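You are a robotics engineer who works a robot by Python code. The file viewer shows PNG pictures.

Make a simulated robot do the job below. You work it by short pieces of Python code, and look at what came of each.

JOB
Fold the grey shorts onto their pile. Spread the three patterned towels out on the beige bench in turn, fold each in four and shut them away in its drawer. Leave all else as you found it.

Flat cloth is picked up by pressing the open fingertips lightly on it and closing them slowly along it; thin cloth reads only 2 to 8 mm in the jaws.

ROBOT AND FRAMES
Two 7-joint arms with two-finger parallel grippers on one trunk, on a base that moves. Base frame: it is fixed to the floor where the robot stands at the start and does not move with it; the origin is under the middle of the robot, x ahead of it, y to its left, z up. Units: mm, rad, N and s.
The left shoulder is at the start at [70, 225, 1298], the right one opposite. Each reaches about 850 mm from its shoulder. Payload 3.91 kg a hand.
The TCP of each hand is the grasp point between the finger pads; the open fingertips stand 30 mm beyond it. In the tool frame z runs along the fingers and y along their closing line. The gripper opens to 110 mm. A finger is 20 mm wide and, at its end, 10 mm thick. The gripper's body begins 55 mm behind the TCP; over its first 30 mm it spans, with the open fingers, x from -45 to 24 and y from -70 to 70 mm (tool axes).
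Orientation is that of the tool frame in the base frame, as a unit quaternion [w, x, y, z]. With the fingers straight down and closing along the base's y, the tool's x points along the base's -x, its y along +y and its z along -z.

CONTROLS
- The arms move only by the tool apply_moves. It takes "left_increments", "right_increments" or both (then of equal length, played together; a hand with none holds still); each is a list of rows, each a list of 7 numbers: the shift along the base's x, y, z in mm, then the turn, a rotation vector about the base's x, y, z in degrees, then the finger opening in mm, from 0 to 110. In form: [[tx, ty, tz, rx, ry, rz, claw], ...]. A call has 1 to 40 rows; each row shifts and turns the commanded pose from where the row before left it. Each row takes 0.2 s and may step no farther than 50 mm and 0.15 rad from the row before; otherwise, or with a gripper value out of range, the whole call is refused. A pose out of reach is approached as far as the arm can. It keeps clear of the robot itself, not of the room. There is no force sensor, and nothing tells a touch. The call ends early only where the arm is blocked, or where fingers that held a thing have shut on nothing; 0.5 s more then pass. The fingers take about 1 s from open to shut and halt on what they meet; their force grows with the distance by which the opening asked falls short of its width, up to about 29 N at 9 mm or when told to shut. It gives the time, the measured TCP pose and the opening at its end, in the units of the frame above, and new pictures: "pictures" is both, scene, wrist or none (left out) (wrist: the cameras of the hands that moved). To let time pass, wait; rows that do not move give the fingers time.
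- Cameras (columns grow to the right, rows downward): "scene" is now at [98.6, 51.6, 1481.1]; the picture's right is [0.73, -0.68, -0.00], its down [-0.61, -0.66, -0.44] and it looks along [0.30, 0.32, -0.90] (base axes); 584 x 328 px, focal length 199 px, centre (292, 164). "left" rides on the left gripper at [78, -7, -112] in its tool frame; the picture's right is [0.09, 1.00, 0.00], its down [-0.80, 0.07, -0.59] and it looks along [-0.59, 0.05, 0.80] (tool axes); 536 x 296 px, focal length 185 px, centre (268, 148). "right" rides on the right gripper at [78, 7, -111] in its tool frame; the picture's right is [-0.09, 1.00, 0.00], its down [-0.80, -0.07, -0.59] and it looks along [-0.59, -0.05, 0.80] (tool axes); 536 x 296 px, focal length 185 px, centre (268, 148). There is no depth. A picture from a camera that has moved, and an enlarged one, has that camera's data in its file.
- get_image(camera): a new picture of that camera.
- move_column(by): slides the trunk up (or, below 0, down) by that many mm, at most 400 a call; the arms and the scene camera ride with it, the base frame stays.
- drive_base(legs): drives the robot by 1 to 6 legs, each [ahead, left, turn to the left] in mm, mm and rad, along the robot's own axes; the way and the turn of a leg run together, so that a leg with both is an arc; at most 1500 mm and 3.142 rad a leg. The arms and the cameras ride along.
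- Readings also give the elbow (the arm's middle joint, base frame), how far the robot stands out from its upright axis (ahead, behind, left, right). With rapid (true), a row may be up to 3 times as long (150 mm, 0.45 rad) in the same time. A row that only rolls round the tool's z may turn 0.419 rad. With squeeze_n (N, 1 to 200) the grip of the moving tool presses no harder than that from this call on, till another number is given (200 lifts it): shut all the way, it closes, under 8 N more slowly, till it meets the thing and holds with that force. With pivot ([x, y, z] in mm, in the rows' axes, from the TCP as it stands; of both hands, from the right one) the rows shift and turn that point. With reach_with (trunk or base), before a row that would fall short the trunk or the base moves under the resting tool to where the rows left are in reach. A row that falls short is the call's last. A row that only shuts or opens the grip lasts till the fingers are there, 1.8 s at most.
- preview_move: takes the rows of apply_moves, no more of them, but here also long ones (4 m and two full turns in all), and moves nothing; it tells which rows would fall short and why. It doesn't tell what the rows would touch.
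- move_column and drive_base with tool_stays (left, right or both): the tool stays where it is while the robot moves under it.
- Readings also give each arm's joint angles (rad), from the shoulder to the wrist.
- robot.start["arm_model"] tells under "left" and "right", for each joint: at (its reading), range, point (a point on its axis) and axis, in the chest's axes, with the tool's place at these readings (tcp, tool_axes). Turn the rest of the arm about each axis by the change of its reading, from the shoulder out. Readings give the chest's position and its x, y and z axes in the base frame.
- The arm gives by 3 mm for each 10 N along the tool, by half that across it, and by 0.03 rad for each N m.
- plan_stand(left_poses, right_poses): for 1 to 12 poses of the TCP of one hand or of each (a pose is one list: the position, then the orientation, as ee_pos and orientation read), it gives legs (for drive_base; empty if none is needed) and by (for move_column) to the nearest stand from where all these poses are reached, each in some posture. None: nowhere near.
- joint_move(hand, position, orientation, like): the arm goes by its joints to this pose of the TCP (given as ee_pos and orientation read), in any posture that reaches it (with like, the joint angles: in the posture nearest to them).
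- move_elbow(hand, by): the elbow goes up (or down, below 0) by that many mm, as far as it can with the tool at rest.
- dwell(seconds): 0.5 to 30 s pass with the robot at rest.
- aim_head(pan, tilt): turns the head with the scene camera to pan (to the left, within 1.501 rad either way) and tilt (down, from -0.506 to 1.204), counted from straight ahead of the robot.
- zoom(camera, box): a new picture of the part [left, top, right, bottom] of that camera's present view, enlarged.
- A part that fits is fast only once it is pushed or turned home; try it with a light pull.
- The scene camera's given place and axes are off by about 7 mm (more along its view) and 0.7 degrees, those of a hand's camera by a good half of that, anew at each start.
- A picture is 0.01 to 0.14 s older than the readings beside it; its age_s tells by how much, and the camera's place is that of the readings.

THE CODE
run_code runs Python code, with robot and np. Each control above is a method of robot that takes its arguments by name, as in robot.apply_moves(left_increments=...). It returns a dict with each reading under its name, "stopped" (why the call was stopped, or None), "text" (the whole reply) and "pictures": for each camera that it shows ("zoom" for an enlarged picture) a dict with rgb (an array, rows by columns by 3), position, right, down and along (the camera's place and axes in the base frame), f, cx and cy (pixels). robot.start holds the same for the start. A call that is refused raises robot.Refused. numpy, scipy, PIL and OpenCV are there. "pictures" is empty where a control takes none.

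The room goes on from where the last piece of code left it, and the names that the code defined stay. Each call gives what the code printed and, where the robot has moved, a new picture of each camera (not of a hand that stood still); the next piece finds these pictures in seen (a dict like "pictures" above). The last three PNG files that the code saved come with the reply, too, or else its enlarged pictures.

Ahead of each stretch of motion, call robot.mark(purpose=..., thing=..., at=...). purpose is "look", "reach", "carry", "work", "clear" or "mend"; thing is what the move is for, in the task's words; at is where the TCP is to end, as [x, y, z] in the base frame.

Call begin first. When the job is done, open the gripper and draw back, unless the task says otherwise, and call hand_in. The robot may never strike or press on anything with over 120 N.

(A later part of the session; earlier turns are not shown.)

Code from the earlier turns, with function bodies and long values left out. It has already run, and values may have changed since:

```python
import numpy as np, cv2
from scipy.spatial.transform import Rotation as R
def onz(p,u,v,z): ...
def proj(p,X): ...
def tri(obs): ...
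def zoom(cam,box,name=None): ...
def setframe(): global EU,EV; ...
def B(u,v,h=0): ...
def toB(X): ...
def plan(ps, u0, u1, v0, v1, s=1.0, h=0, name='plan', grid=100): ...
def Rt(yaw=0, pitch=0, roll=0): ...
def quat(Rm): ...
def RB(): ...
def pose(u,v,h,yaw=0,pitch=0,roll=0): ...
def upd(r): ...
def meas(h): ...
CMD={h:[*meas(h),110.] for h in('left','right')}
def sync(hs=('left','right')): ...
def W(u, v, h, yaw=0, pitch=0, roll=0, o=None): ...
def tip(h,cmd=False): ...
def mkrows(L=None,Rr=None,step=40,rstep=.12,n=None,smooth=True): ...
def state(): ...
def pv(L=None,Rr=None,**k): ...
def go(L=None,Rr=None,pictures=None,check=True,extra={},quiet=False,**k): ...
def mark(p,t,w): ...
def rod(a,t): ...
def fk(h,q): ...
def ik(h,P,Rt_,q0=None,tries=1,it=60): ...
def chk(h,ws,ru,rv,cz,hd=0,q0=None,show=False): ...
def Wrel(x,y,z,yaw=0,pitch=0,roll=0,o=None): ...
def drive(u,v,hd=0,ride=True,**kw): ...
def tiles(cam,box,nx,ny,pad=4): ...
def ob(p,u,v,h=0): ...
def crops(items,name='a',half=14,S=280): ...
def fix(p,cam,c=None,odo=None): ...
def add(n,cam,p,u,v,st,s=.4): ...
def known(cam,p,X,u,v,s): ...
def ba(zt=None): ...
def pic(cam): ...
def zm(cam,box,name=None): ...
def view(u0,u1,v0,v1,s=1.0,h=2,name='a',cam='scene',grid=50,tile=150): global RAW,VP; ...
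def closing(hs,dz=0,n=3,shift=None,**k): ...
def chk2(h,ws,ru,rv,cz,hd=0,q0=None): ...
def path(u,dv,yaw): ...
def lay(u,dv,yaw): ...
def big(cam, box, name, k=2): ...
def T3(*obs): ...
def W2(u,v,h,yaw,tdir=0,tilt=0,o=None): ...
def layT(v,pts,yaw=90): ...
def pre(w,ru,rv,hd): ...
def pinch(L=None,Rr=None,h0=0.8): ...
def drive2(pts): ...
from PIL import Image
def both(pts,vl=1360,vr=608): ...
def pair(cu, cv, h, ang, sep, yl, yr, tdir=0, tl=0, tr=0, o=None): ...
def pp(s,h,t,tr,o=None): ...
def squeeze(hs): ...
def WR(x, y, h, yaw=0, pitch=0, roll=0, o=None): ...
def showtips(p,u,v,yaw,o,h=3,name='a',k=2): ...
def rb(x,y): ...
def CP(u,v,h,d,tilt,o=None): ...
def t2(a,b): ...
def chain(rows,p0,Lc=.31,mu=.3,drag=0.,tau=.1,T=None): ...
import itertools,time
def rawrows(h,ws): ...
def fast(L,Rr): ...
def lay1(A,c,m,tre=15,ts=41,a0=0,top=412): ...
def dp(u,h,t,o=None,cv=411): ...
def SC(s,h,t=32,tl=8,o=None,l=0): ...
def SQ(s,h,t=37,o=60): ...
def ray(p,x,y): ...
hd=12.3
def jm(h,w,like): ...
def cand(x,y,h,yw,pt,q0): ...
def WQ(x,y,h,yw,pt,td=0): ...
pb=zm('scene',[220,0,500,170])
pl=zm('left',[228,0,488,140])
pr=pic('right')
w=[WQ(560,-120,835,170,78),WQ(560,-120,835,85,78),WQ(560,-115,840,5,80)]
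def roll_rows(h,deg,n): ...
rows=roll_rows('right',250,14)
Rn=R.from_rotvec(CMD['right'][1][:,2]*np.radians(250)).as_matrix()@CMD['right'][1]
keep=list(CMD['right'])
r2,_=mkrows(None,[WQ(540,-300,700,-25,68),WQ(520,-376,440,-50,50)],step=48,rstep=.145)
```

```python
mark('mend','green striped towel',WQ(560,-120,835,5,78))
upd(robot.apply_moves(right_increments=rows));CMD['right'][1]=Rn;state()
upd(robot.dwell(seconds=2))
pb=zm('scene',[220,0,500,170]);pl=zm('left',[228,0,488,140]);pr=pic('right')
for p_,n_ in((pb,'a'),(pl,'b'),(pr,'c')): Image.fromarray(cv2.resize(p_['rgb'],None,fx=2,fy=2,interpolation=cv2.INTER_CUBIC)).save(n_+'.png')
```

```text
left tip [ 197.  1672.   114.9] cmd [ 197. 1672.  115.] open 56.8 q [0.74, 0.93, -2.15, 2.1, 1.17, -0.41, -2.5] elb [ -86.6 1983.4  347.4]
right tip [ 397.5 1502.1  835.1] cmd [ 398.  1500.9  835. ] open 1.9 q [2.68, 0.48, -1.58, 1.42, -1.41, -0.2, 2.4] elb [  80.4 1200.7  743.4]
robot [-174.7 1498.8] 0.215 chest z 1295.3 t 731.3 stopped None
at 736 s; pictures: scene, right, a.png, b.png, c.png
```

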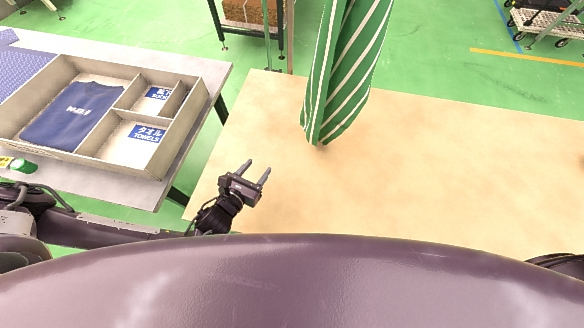

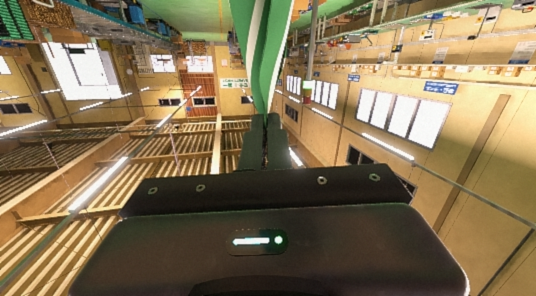

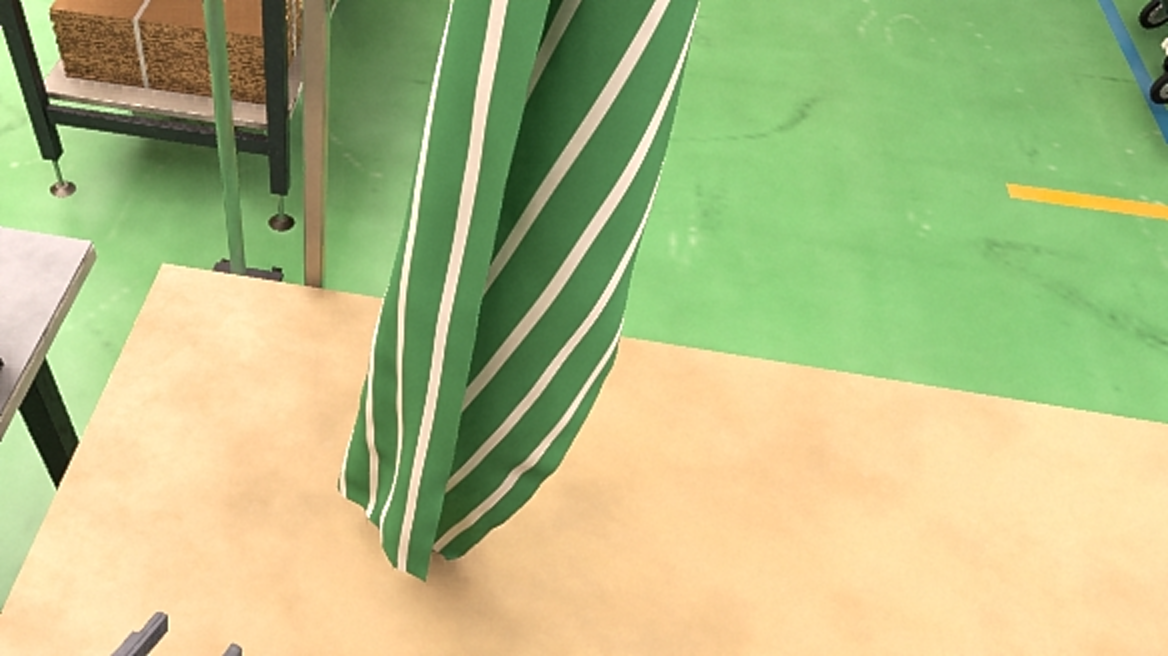

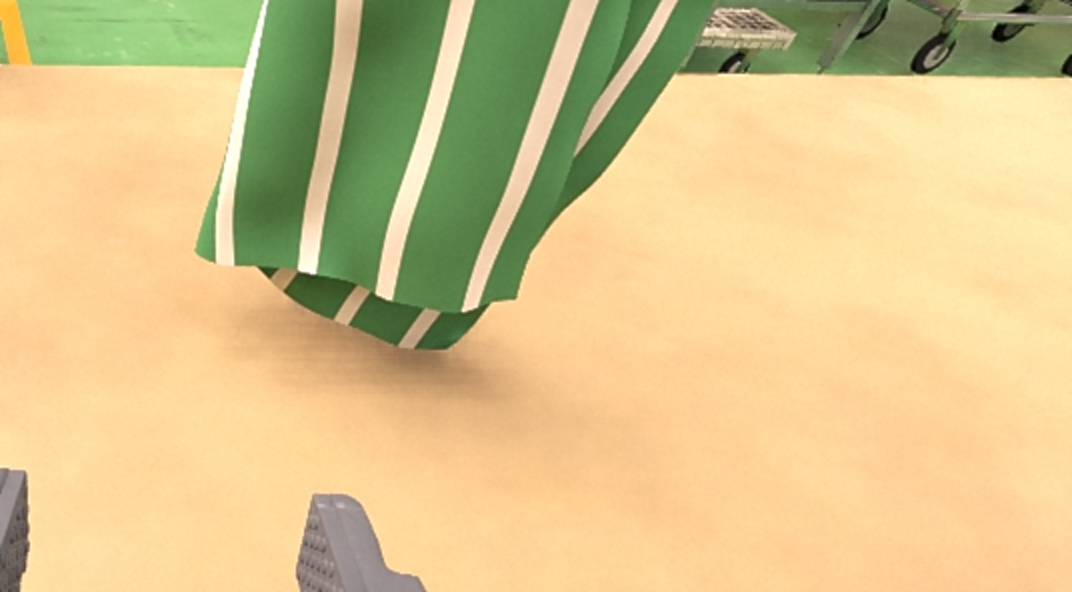

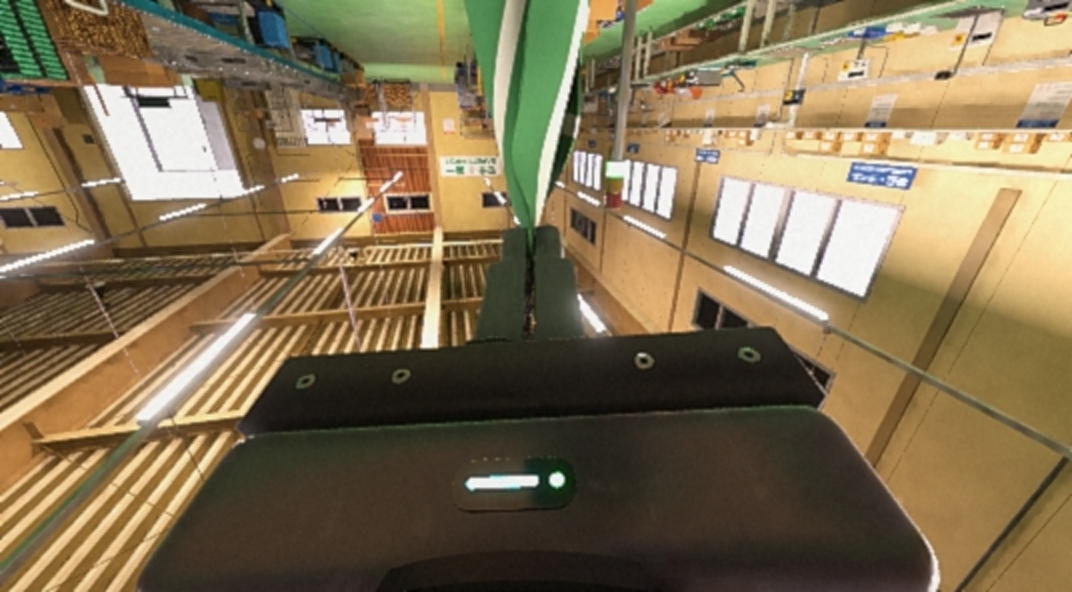

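```python
def t2(a,b): return T3((pb,a[0]/2,a[1]/2),(pl,b[0]/2,b[1]/2))
for n_,a,b in(('corner',(426,581),(517,299)),('s1',(402,570),(470,311)),('s2',(382,528),(385,299)),('s3',(372,516),(308,274)),('s4',(343,497),(225,264)),('other',(455,561),(447,349)),('other s1',(437,551),(406,348))): print(n_,t2(a,b))
```

```text
corner (array([ 321., 1500.,   72.]), array([6.2, 6.2]))
s1 (array([ 324., 1521.,   71.]), array([1.4, 1.4]))
s2 (array([ 365., 1543.,   59.]), array([7.9, 7.9]))
s3 (array([ 393., 1560.,   47.]), array([0., 0.]))
s4 (array([ 413., 1594.,   42.]), array([0.4, 0.4]))
other (array([ 394., 1470.,   -1.]), array([2.5, 2.5]))
other s1 (array([ 403., 1489.,   -4.]), array([1.2, 1.2]))
at 736 s; pictures: none, as the robot has not moved
```

```python
for y,al,yw in((-40,-10,-25),(-40,-20,-25),(-80,-20,-25),(-80,-30,-20),(0,-10,-25),(-120,-35,-20)):
    print('R',y,al,yw,end=' ');pv(None,[WQ(575,y,845,yw,78,al)])
def CD(x,y,h,be,t,o=None): return W2(*rb(x,y),h,be+hd,be+hd,t,o)
for y,be,t_ in((0,0,60),(0,15,55),(0,30,50),(-40,0,60),(-40,15,55),(-40,30,50),(-80,0,55),(-80,15,50)):
    e_=np.array([np.cos(np.radians(be)),np.sin(np.radians(be))]);a=np.array([515,y])-60*e_
    print('L',y,be,t_,end=' ');pv([W2(*rb(410,50),130,270+hd-15,hd-15,62,50),CD(a[0],a[1],125,be,t_),CD(515,y,95,be,t_)],None,rstep=.145)
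```

```text
R -40 -10 -25 5 rows: right hand would fall short: row 5 (row 5: joint 5, 7 at its end (1 is at the shoulder); short by 4.0 mm and 0.035 rad; another posture of the arm reaches the last pose; with reach_with the robot looks for a place from which the rows are in reach)
R -40 -20 -25 6 rows: right hand would fall short: row 5, 6 (row 5: joint 5, 7 at its end (1 is at the shoulder); short by 5.0 mm and 0.035 rad; another posture of the arm reaches the last pose; with reach_with the robot looks for a place from which the rows are in reach)
R -80 -20 -25 6 rows: right hand would fall short: row 6 (row 6: joint 5, 7 at its end (1 is at the shoulder); short by 8.0 mm and 0.105 rad; another posture of the arm reaches the last pose; with reach_with the robot looks for a place from which the rows are in reach)
R -80 -30 -20 7 rows: right hand would fall short: row 6, 7 (row 6: joint 5, 7 at its end (1 is at the shoulder); short by 4.0 mm and 0.052 rad; another posture of the arm reaches the last pose; with reach_with the robot looks for a place from which the rows are in reach)
R 0 -10 -25 5 rows: right hand would fall short: row 5 (row 5: joint 5, 7 at its end (1 is at the shoulder); short by 6.0 mm and 0.035 rad; another posture of the arm reaches the last pose; with reach_with the robot looks for a place from which the rows are in reach)
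R -120 -35 -20 7 rows: right hand would fall short: row 6, 7 (row 6: joint 5, 7 at its end (1 is at the shoulder); short by 2.0 mm and 0.087 rad; the last pose is in reach with the trunk moved by -50.0 mm; with reach_with the robot looks for a place from which the rows are in reach)
L 0 0 60 26 rows: every row is in reach
L 0 15 55 28 rows: left hand would fall short: row 25, 26 (row 25: the arm would meet the robot's body; short by 9.0 mm and 0.14 rad; another posture of the arm reaches the last pose; with reach_with the robot looks for a place from which the rows are in reach)
L 0 30 50 29 rows: left hand would fall short: row 22, 23, 24, 25, 26, 27 (row 22: the arm would meet the robot's body; short by 8.0 mm and 0.14 rad; another posture of the arm reaches the last pose; with reach_with the robot looks for a place from which the rows are in reach)
L -40 0 60 26 rows: every row is in reach
L -40 15 55 28 rows: left hand would fall short: row 23, 24, 25, 26 (row 23: the arm would meet the robot's body; short by 5.0 mm and 0.052 rad; another posture of the arm reaches the last pose; with reach_with the robot looks for a place from which the rows are in reach)
L -40 30 50 29 rows: left hand would fall short: row 21, 22, 23, 24, 25, 26, 27 (row 21: the arm would meet the robot's body; short by 8.0 mm and 0.105 rad; another posture of the arm reaches the last pose; with reach_with the robot looks for a place from which the rows are in reach)
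L -80 0 55 26 rows: every row is in reach
L -80 15 50 28 rows: left hand would fall short: row 22, 23, 24, 25, 26 (row 22: the arm would meet the robot's body; short by 14.0 mm and 0.14 rad; another posture of the arm reaches the last pose; with reach_with the robot looks for a place from which the rows are in reach)
at 738 s; pictures: scene
```

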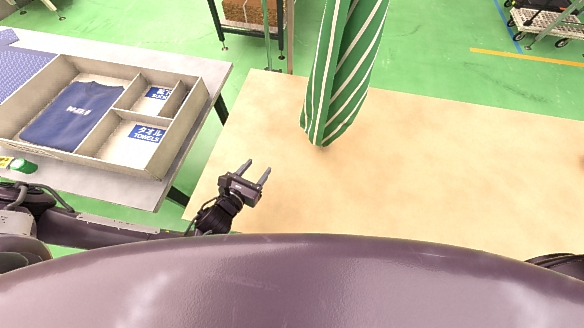

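```python
for x,y,al,yw,pt in((625,-70,-30,-5,84),(625,-70,-38,-5,84),(620,-90,-45,-5,86),(640,-60,-38,-10,88)):
    print('R',x,y,al,yw,end=' ');pv(None,[WQ(x,y,850,yw,pt,al)])
for x,y,be,t_ in((570,-15,0,70),(570,-15,10,62),(570,-15,20,58),(570,-15,-10,75)):
    e_=np.array([np.cos(np.radians(be)),np.sin(np.radians(be))]);a=np.array([x+20,y])-75*e_
    print('Ldown',y,be,t_,end=' ');pv([W2(*rb(450,45),130,270+hd-15,hd-15,66,50),CD(a[0],a[1],125,be,t_),CD(x+20,y,100,be,t_)],None,rstep=.145)
    print('Lup',end=' ');pv([CP(*rb(a[0],a[1]),120,be+hd,t_),CP(*rb(x+20,y),100,be+hd,t_)],None,rstep=.145)
```

```text
R 625 -70 -30 -5 5 rows: right hand would fall short: row 5 (row 5: the arm would meet the robot's body; short by 7.0 mm and 0.052 rad; another posture of the arm reaches the last pose; with reach_with the robot looks for a place from which the rows are in reach)
R 625 -70 -38 -5 6 rows: right hand would fall short: row 5, 6 (row 5: the arm would meet the robot's body; short by 6.0 mm and 0.052 rad; another posture of the arm reaches the last pose; with reach_with the robot looks for a place from which the rows are in reach)
R 620 -90 -45 -5 7 rows: right hand would fall short: row 6, 7 (row 6: the arm would meet the robot's body; short by 11.0 mm and 0.105 rad; another posture of the arm reaches the last pose; with reach_with the robot looks for a place from which the rows are in reach)
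R 640 -60 -38 -10 7 rows: right hand would fall short: row 6, 7 (row 6: the arm would meet the robot's body; short by 10.0 mm and 0.07 rad; another posture of the arm reaches the last pose; with reach_with the robot looks for a place from which the rows are in reach)
Ldown -15 0 70 26 rows: every row is in reach
Lup 7 rows: every row is in reach
Ldown -15 10 62 27 rows: every row is in reach
Lup 7 rows: left hand would fall short: row 5 (row 5: joint 5, 7 at its end (1 is at the shoulder); short by 20.0 mm and 0.087 rad; another posture of the arm reaches the last pose; with reach_with the robot looks for a place from which the rows are in reach)
Ldown -15 20 58 28 rows: left hand would fall short: row 23, 24, 25, 26 (row 23: the arm would meet the robot's body; short by 4.0 mm and 0.052 rad; another posture of the arm reaches the last pose; with reach_with the robot looks for a place from which the rows are in reach)
Lup 8 rows: left hand would fall short: row 4, 5, 6 (row 4: joint 5, 7 at its end (1 is at the shoulder); short by 24.0 mm and 0.122 rad; another posture of the arm reaches the last pose; with reach_with the robot looks for a place from which the rows are in reach)
Ldown -15 -10 75 26 rows: every row is in reach
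Lup 6 rows: every row is in reach
at 738 s; pictures: scene
```

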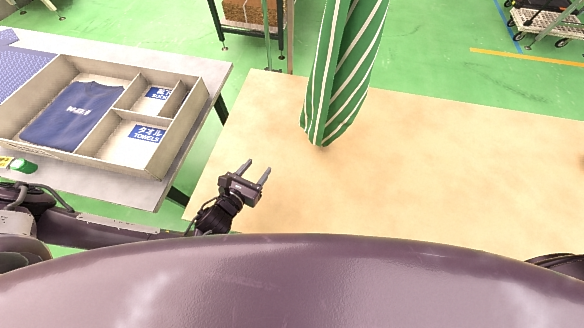

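```python
for x,y,al,yw,pt in((620,-130,-35,-5,84),(610,-150,-42,-5,84),(600,-110,-30,-5,80),(590,-140,-40,0,80),(600,-180,-50,0,84)):
    print('R',x,y,al,yw,end=' ');pv(None,[WQ(x,y,850,yw,pt,al)])
for x,y,be,t_ in((555,-75,0,66),(555,-75,8,60),(555,-75,-10,72),(545,-110,-5,66),(545,-110,5,58)):
    e_=np.array([np.cos(np.radians(be)),np.sin(np.radians(be))]);a=np.array([x+20,y])-70*e_
    print('Ldown',y,be,t_,end=' ');pv([W2(*rb(450,15),130,270+hd-15,hd-15,66,50),CD(a[0],a[1],125,be,t_),CD(x+20,y,100,be,t_)],None,rstep=.145)
```

```text
R 620 -130 -35 -5 6 rows: every row is in reach
R 610 -150 -42 -5 7 rows: right hand would fall short: row 7 (row 7: the arm would meet the robot's body; short by 4.0 mm and 0.052 rad; another posture of the arm reaches the last pose; with reach_with the robot looks for a place from which the rows are in reach)
R 600 -110 -30 -5 5 rows: every row is in reach
R 590 -140 -40 0 7 rows: right hand would fall short: row 7 (row 7: the arm would meet the robot's body; short by 3.0 mm and 0.052 rad; another posture of the arm reaches the last pose; with reach_with the robot looks for a place from which the rows are in reach)
R 600 -180 -50 0 8 rows: right hand would fall short: row 8 (row 8: joint 3, 5 at its end (1 is at the shoulder); short by 8.0 mm and 0.105 rad; another posture of the arm reaches the last pose; with reach_with the robot looks for a place from which the rows are in reach)
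Ldown -75 0 66 26 rows: every row is in reach
Ldown -75 8 60 27 rows: left hand would fall short: row 24, 25 (row 24: the arm would meet the robot's body; short by 12.0 mm and 0.14 rad; another posture of the arm reaches the last pose; with reach_with the robot looks for a place from which the rows are in reach)
Ldown -75 -10 72 26 rows: every row is in reach
Ldown -110 -5 66 26 rows: every row is in reach
Ldown -110 5 58 27 rows: left hand would fall short: row 23, 24, 25 (row 23: the arm would meet the robot's body; short by 11.0 mm and 0.122 rad; another posture of the arm reaches the last pose; with reach_with the robot looks for a place from which the rows are in reach)
at 738 s; pictures: scene
```

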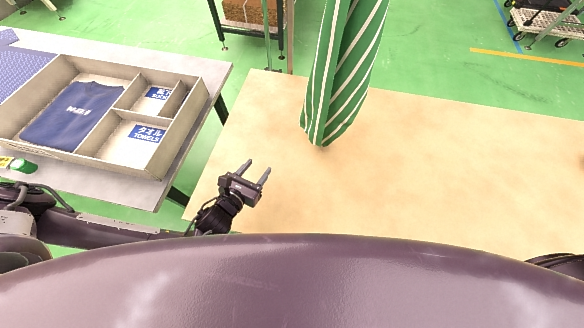

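```python
L=[W2(*rb(425,35),130,262+hd-17,hd-17,68,52),CD(465,-45,128,-4,68,52)]
Rr=[WQ(618,-128,855,-5,84,-35),None]
t=pv(L,Rr,rstep=.145)
if 'fall short' not in t:
    mark('reach','green striped towel',L[-1]);go(L,Rr,rstep=.145)
    upd(robot.dwell(seconds=1.5))
    pb=zm('scene',[270,60,430,160]);pl=zm('left',[148,10,388,190])
    for p_,n_ in((pb,'a'),(pl,'b')): Image.fromarray(cv2.resize(p_['rgb'],None,fx=2,fy=2,interpolation=cv2.INTER_CUBIC)).save(n_+'.png')
```

```text
24 rows: every row is in reach
left tip [ 290.  1554.2  127.4] cmd [ 289.2 1553.9  128. ] open 53.7 q [0.13, 0.14, -1.3, 1.74, 1.24, -0.56, -0.01] elb [-120.5 1765.   200.4]
right tip [ 456.3 1506.5  854.9] cmd [ 456.4 1505.4  855. ] open 1.9 q [2.72, -0.24, -2.28, 0.69, -1.46, -0.02, 2.79] elb [  44.  1405.6  753.4]
robot [-174.7 1498.8] 0.215 chest z 1295.1 t 743.6 stopped None
at 746 s; pictures: scene, right, left, a.png, b.png
```

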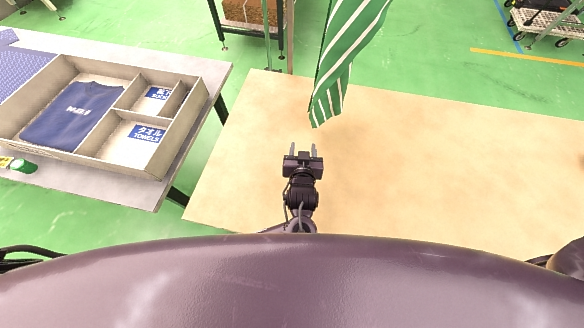

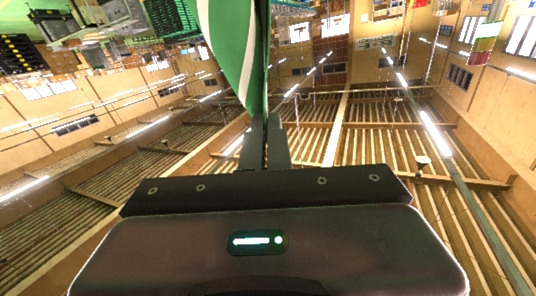

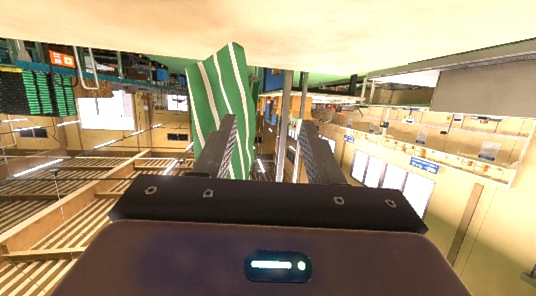

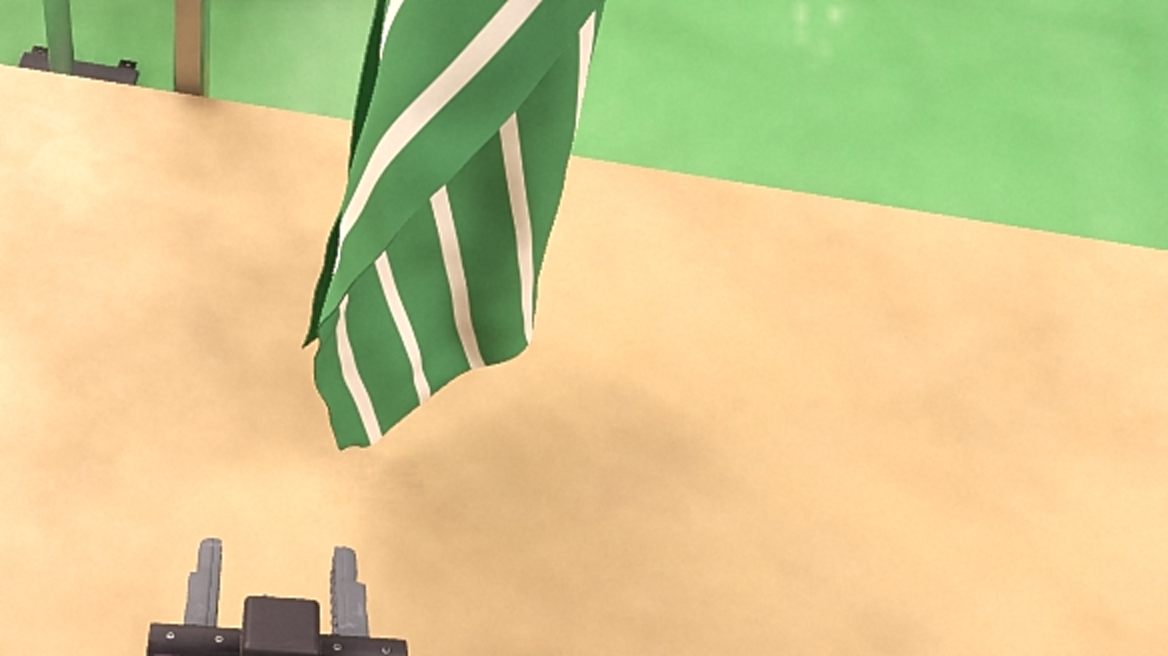

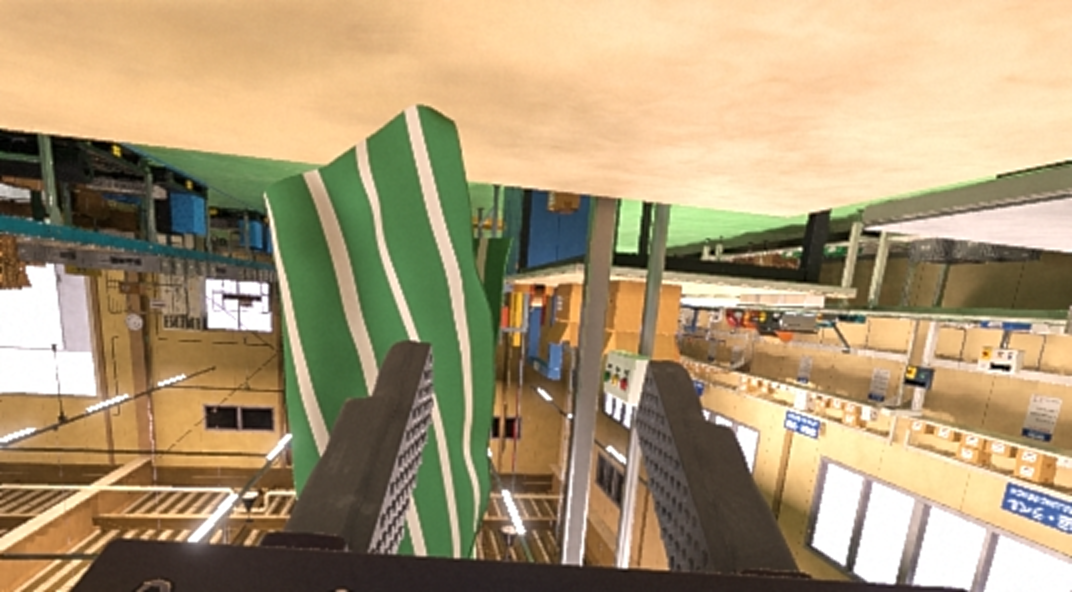

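```python
ims=[]
for i in range(6):
    a=zm('scene',[280,60,400,150]);b=zm('left',[168,25,308,130])
    ims.append(np.vstack([cv2.resize(a['rgb'],(390,219)),cv2.resize(b['rgb'][::-1,::-1],(390,219))]));time.sleep(.25)
Image.fromarray(np.vstack([np.hstack(ims[:3]),np.hstack(ims[3:])])).save('a.png')
```

```text
at 746 s; pictures: a.png
```

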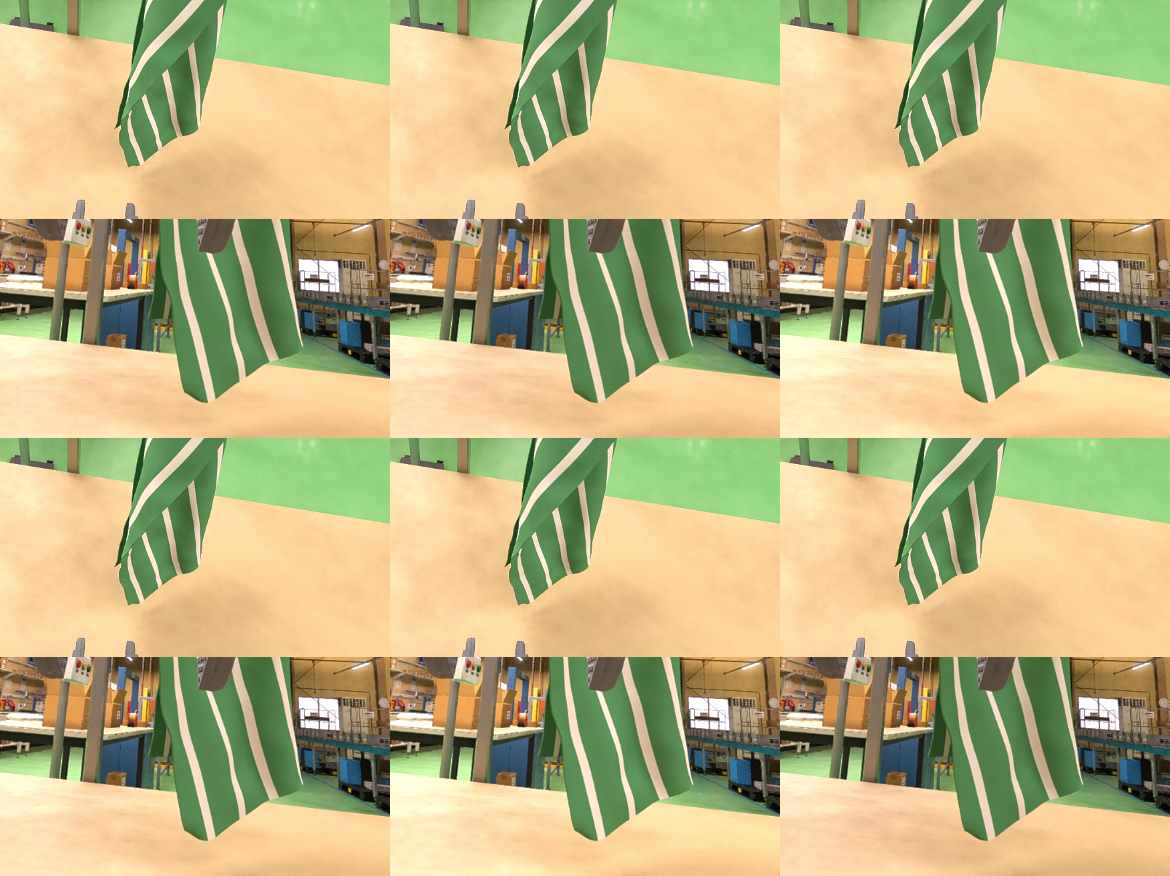

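```python
pb=big('scene',[298,70,358,135],'a');pl=big('left',[200,35,280,150],'b')
```

```text
at 746 s; pictures: a.png, b.png
```

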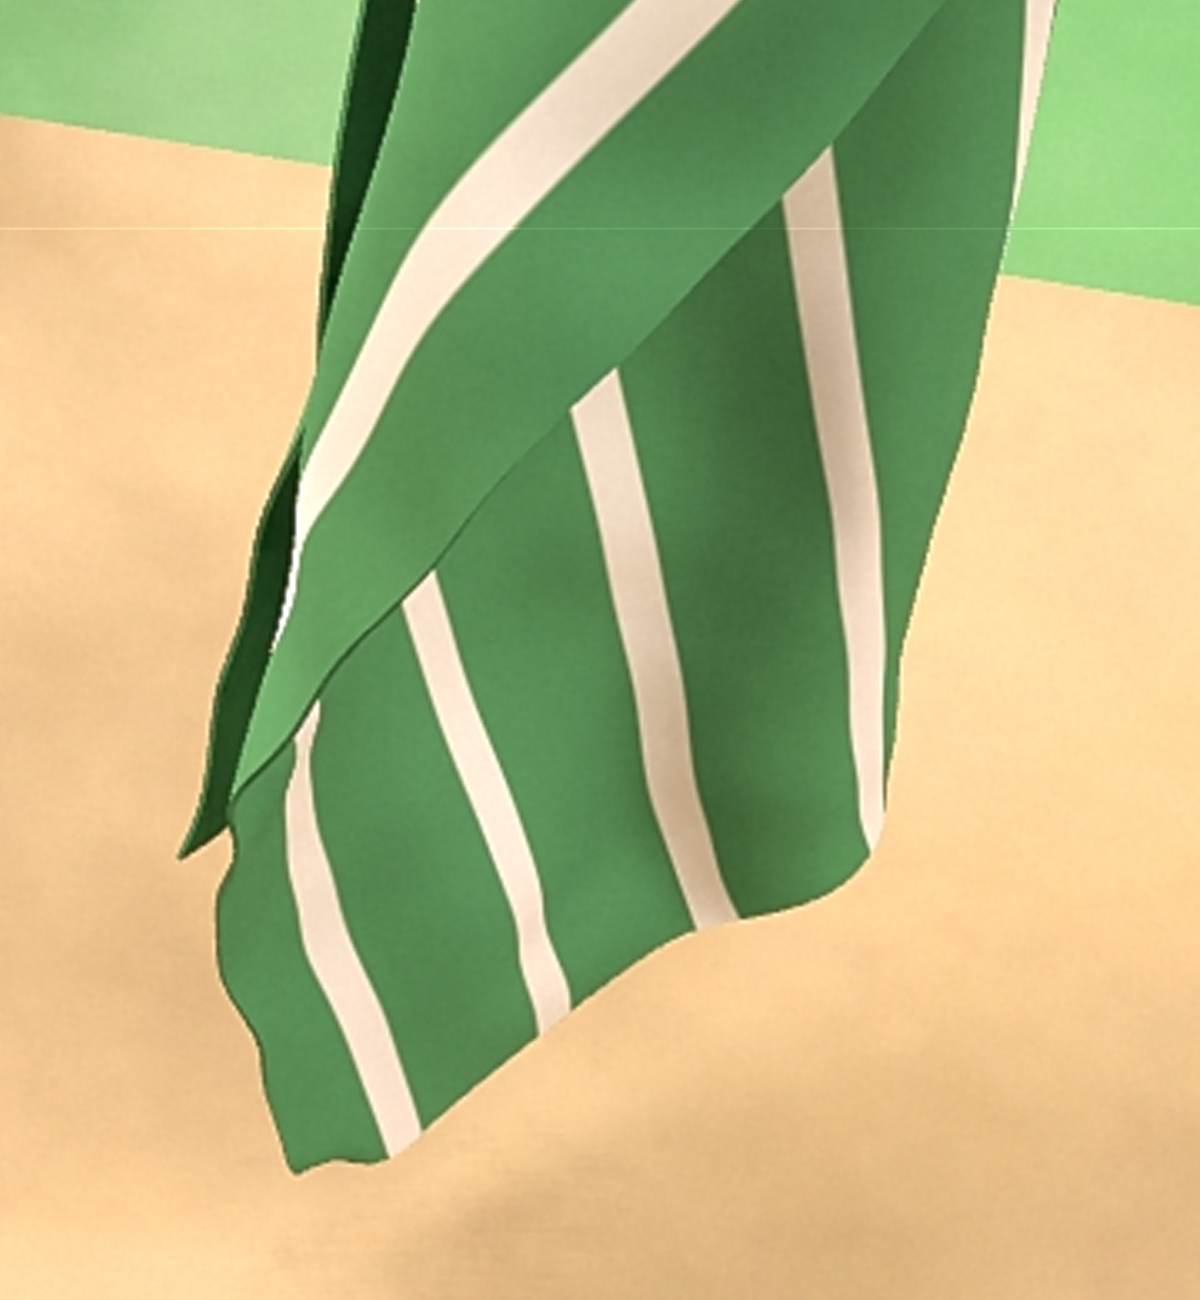

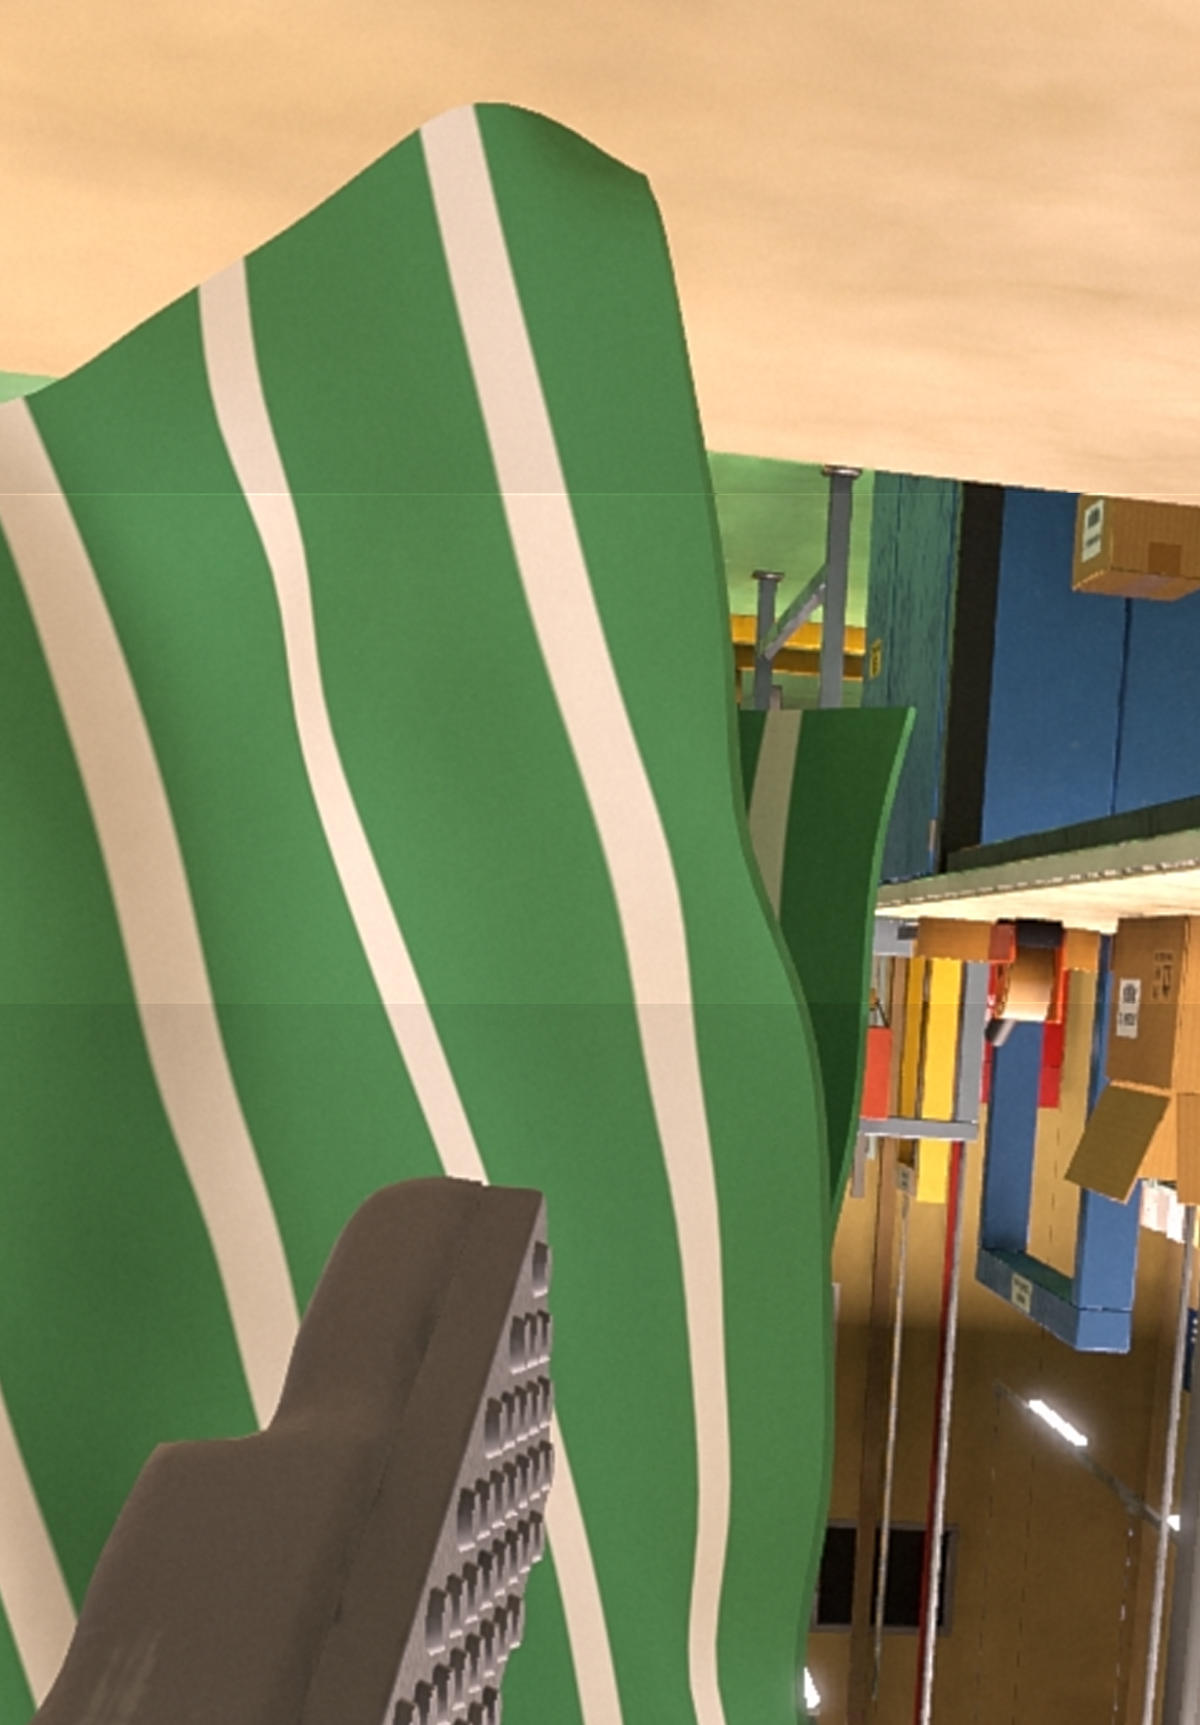

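```python
print('wanted',T3((pb,178,860),(pl,914,706)))
print('diag',T3((pb,296,1174),(pl,648,176)),'s1',T3((pb,404,1144),(pl,447,114)),'s2',T3((pb,555,1022),(pl,222,272)))
def match(es,el):
    elp=np.array([np.linspace(el[i],el[i+1],20) for i in range(len(el)-1)]).reshape(-1,2)
    for a in es:
        r=[T3((pb,*a),(pl,*b)) for b in elp];k=int(np.argmin([x[1][0] for x in r]));print(a,np.round(elp[k]),r[k])
def onplane(p,x,y,u):
    o,d=ray(p,x,y);ob=toB(o);db=toB(o+d)-ob;return np.round(ob+db*(u-ob[0])/db[0])
print('front edge');match([(255,1040),(218,930),(232,830)],[(648,176),(700,440),(740,830),(800,1000),(828,1200),(825,1500),(805,1725)])
print('wanted edge');match([(205,780),(218,685),(255,545)],[(914,706),(885,830),(870,980),(855,1130),(835,1230)])
for u in(480,490,500,510,520): print(u,onplane(pl,785,709,u),onplane(pb,228,826,u))
```

```text
wanted (array([ 473., 1570.,   73.]), array([0.4, 0.4]))
diag (array([ 437., 1536.,   30.]), array([0.3, 0.3])) s1 (array([ 455., 1516.,   22.]), array([0.5, 0.5])) s2 (array([ 484., 1491.,   33.]), array([0.7, 0.7]))
front edge
(255, 1040) [740. 830.] (array([ 418., 1546.,   91.]), array([0.1, 0.1]))
(218, 930) [ 822. 1158.] (array([ 416., 1556.,  122.]), array([0., 0.]))
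(232, 830) [ 813. 1095.] (array([ 444., 1558.,  117.]), array([0., 0.]))
wanted edge
(205, 780) [ 865. 1027.] (array([ 461., 1565.,  110.]), array([0., 0.]))
(218, 685) [ 853. 1141.] (array([ 472., 1566.,  123.]), array([0., 0.]))
(255, 545) [ 835. 1230.] (array([ 494., 1565.,  136.]), array([1.4, 1.4]))
480 [ 480. 1556.   74.] [ 480. 1561.   78.]
490 [ 490. 1557.   73.] [ 490. 1562.   66.]
500 [ 500. 1558.   73.] [ 500. 1563.   55.]
510 [ 510. 1559.   72.] [ 510. 1563.   44.]
520 [ 520. 1560.   71.] [ 520. 1564.   33.]
at 746 s; pictures: none, as the robot has not moved
```

```python
def CDb(u,v,h,d,t,o=None): return W2(u,v,h,d,d,t,o)
L=[CDb(350,1622,125,-22,71,42),CDb(425,1610,112,-41,74,37),CDb(489,1553,88,-41,74,37)]
t=pv(L,None)
if 'fall short' not in t:
    mark('reach','green striped towel',L[-1]);go(L,None,step=[35,30,20])
    pb=zm('scene',[270,80,368,135],'a');pl=zm('left',[178,50,358,151],'b')
```

```text
11 rows: every row is in reach
left tip [ 489.7 1553.4   87.3] cmd [ 489. 1553.   88.] open 36.7 q [0.72, 0.27, -1.13, 1.01, -0.15, 0.18, 0.71] elb [  23.2 1835.1  280.4]
right tip [ 456.2 1507.6  855.3] cmd [ 456.4 1505.4  855. ] open 1.9 q [2.73, -0.24, -2.27, 0.69, -1.47, -0.03, 2.79] elb [  42.8 1404.8  754.4]
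robot [-174.7 1498.8] 0.215 chest z 1295.3 t 749.2 stopped None
at 751 s; pictures: scene, left, a.png, b.png
```

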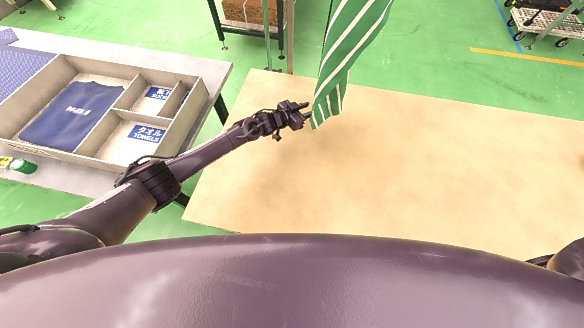

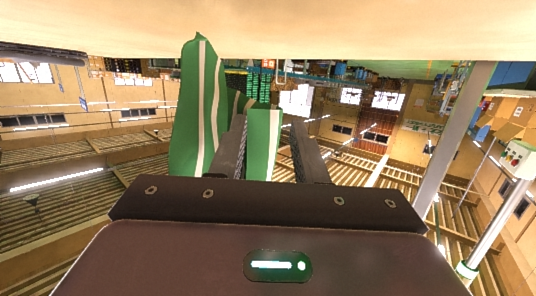

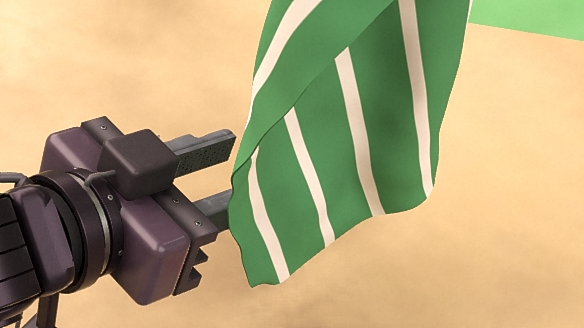

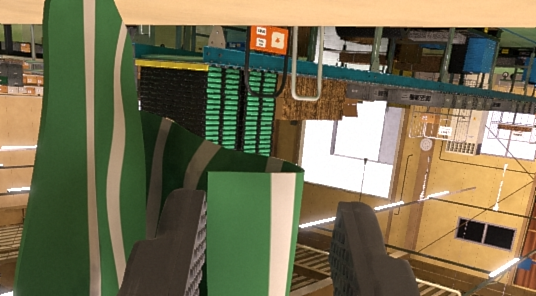

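```python
L=[CDb(455,1582,92,-34,74,37),CDb(425,1588,95,-14,74,40)]
t=pv(L,None)
if 'fall short' not in t:
    mark('mend','green striped towel',L[-1]);go(L,None,step=20)
    upd(robot.dwell(seconds=1))
    pb=zm('scene',[270,80,368,135]);pl=zm('left',[178,50,358,151])
    for p_,n_ in((pb,'a'),(pl,'b')): Image.fromarray(cv2.resize(p_['rgb'],None,fx=2,fy=2,interpolation=cv2.INTER_CUBIC)).save(n_+'.png')
```

```text
5 rows: every row is in reach
left tip [ 425.8 1588.    94.8] cmd [ 425. 1588.   95.] open 39.8 q [0.4, 0.36, -1.11, 1.47, 0.37, -0.31, 0.59] elb [ -61.1 1846.3  235.4]
right tip [ 456.2 1506.7  855.2] cmd [ 456.4 1505.4  855. ] open 1.9 q [2.72, -0.24, -2.28, 0.69, -1.47, -0.02, 2.79] elb [  43.  1405.8  754.4]
robot [-174.7 1498.8] 0.215 chest z 1295.1 t 753.5 stopped None
at 755 s; pictures: scene, left, a.png, b.png
```

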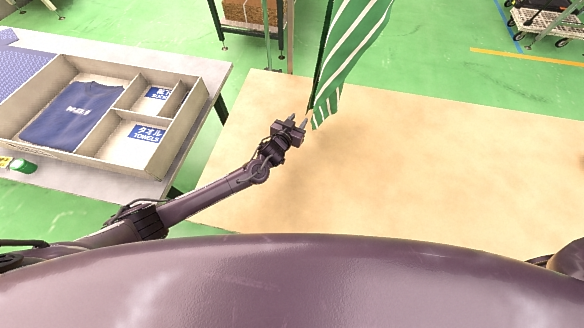

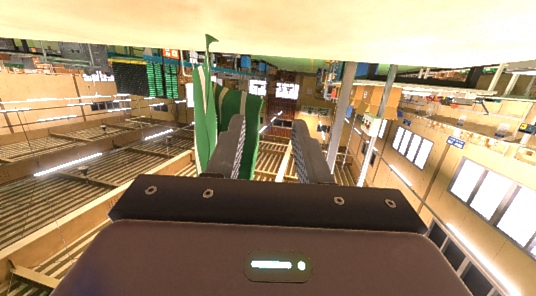

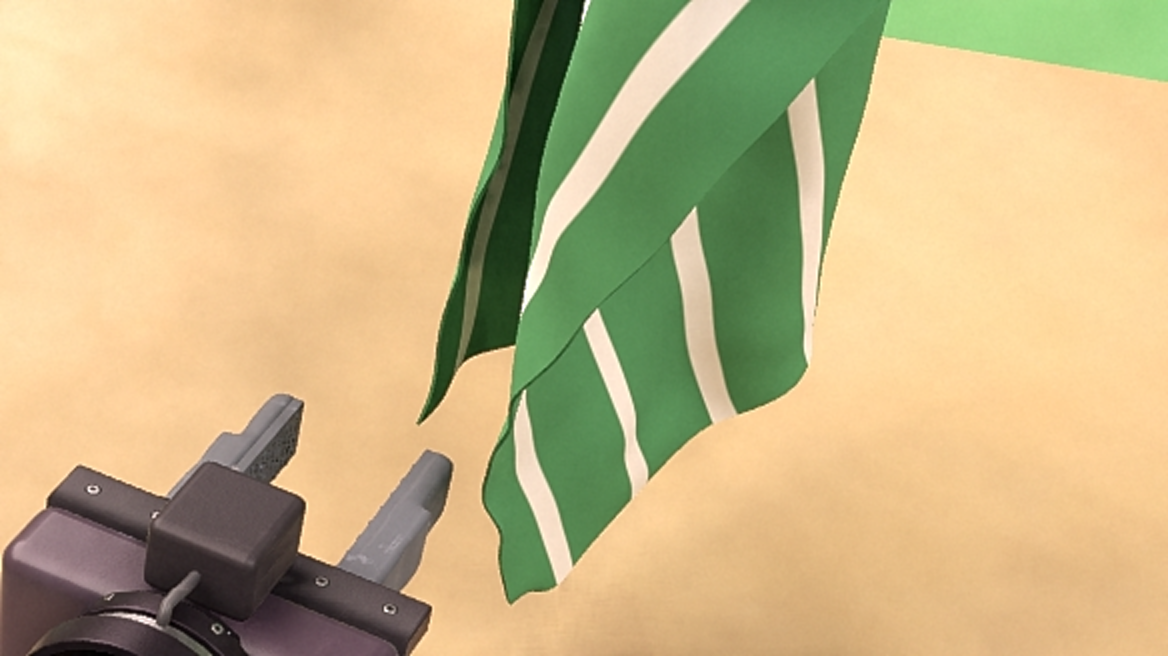

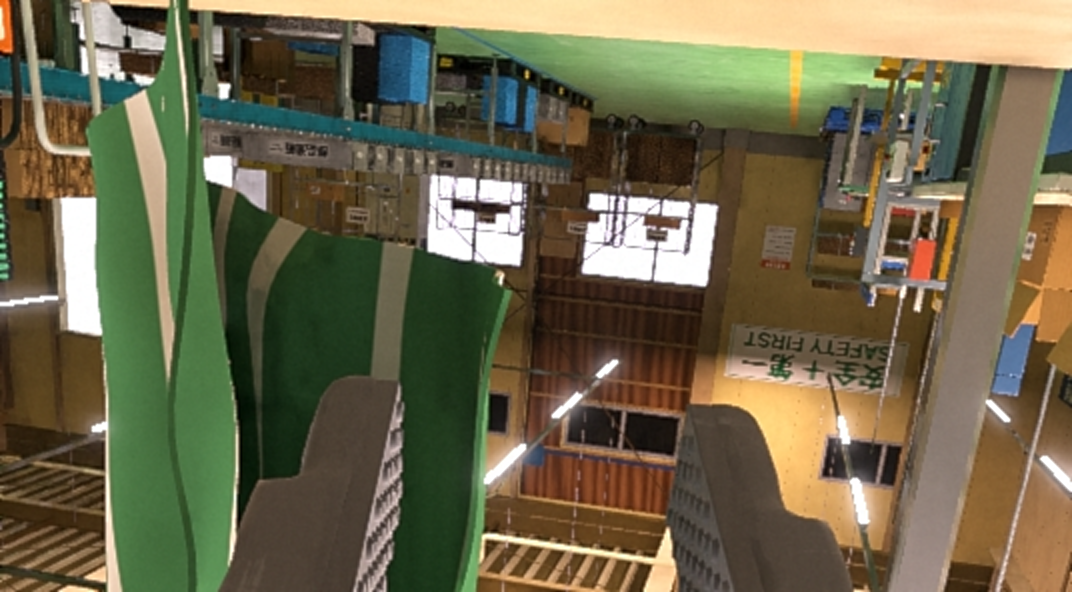

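```python
def t2(a,b): return T3((pb,a[0]/2,a[1]/2),(pl,b[0]/2,b[1]/2))
c=t2((418,424),(512,292));s1=t2((460,363),(498,275));print(c,s1)
elp=np.array([np.linspace(a,b,20) for a,b in(((512,292),(490,370)),((490,370),(482,480)),((482,480),(472,590)))]).reshape(-1,2)
for a in((431,390),(438,340),(455,275)):
    r=[t2(a,b) for b in elp];k=int(np.argmin([x[1][0] for x in r]));print(a,np.round(elp[k]),r[k])
```

```text
(array([ 459., 1575.,   74.]), array([0.5, 0.5])) (array([ 487., 1566.,   74.]), array([0., 0.]))
(431, 390) [498. 341.] (array([ 465., 1572.,   84.]), array([0., 0.]))
(438, 340) [482. 480.] (array([ 463., 1571.,  109.]), array([0.1, 0.1]))
(455, 275) [474. 573.] (array([ 470., 1569.,  131.]), array([0., 0.]))
at 755 s; pictures: none, as the robot has not moved
```

```python
L=[CDb(445,1579,92,-16,75,38),CDb(487,1566,86,-17,76,36)]
mark('reach','green striped towel',L[-1]);go(L,None,step=15)
pb=zm('scene',[270,80,368,135]);pl=zm('left',[178,70,358,171])
for p_,n_ in((pb,'a'),(pl,'b')): Image.fromarray(cv2.resize(p_['rgb'],None,fx=2,fy=2,interpolation=cv2.INTER_CUBIC)).save(n_+'.png')
```

```text
left tip [ 487.9 1566.4   85.4] cmd [ 487. 1566.   86.] open 36.7 q [0.54, 0.2, -1.11, 1.14, 0.3, -0.15, 0.65] elb [ -11.1 1806.4  245.4]
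right tip [ 455.8 1507.3  855.4] cmd [ 456.4 1505.4  855. ] open 1.9 q [2.73, -0.24, -2.27, 0.69, -1.47, -0.03, 2.79] elb [  42.8 1404.8  754.4]
robot [-174.7 1498.8] 0.215 chest z 1295.4 t 756.5 stopped None
at 758 s; pictures: scene, left, a.png, b.png
```

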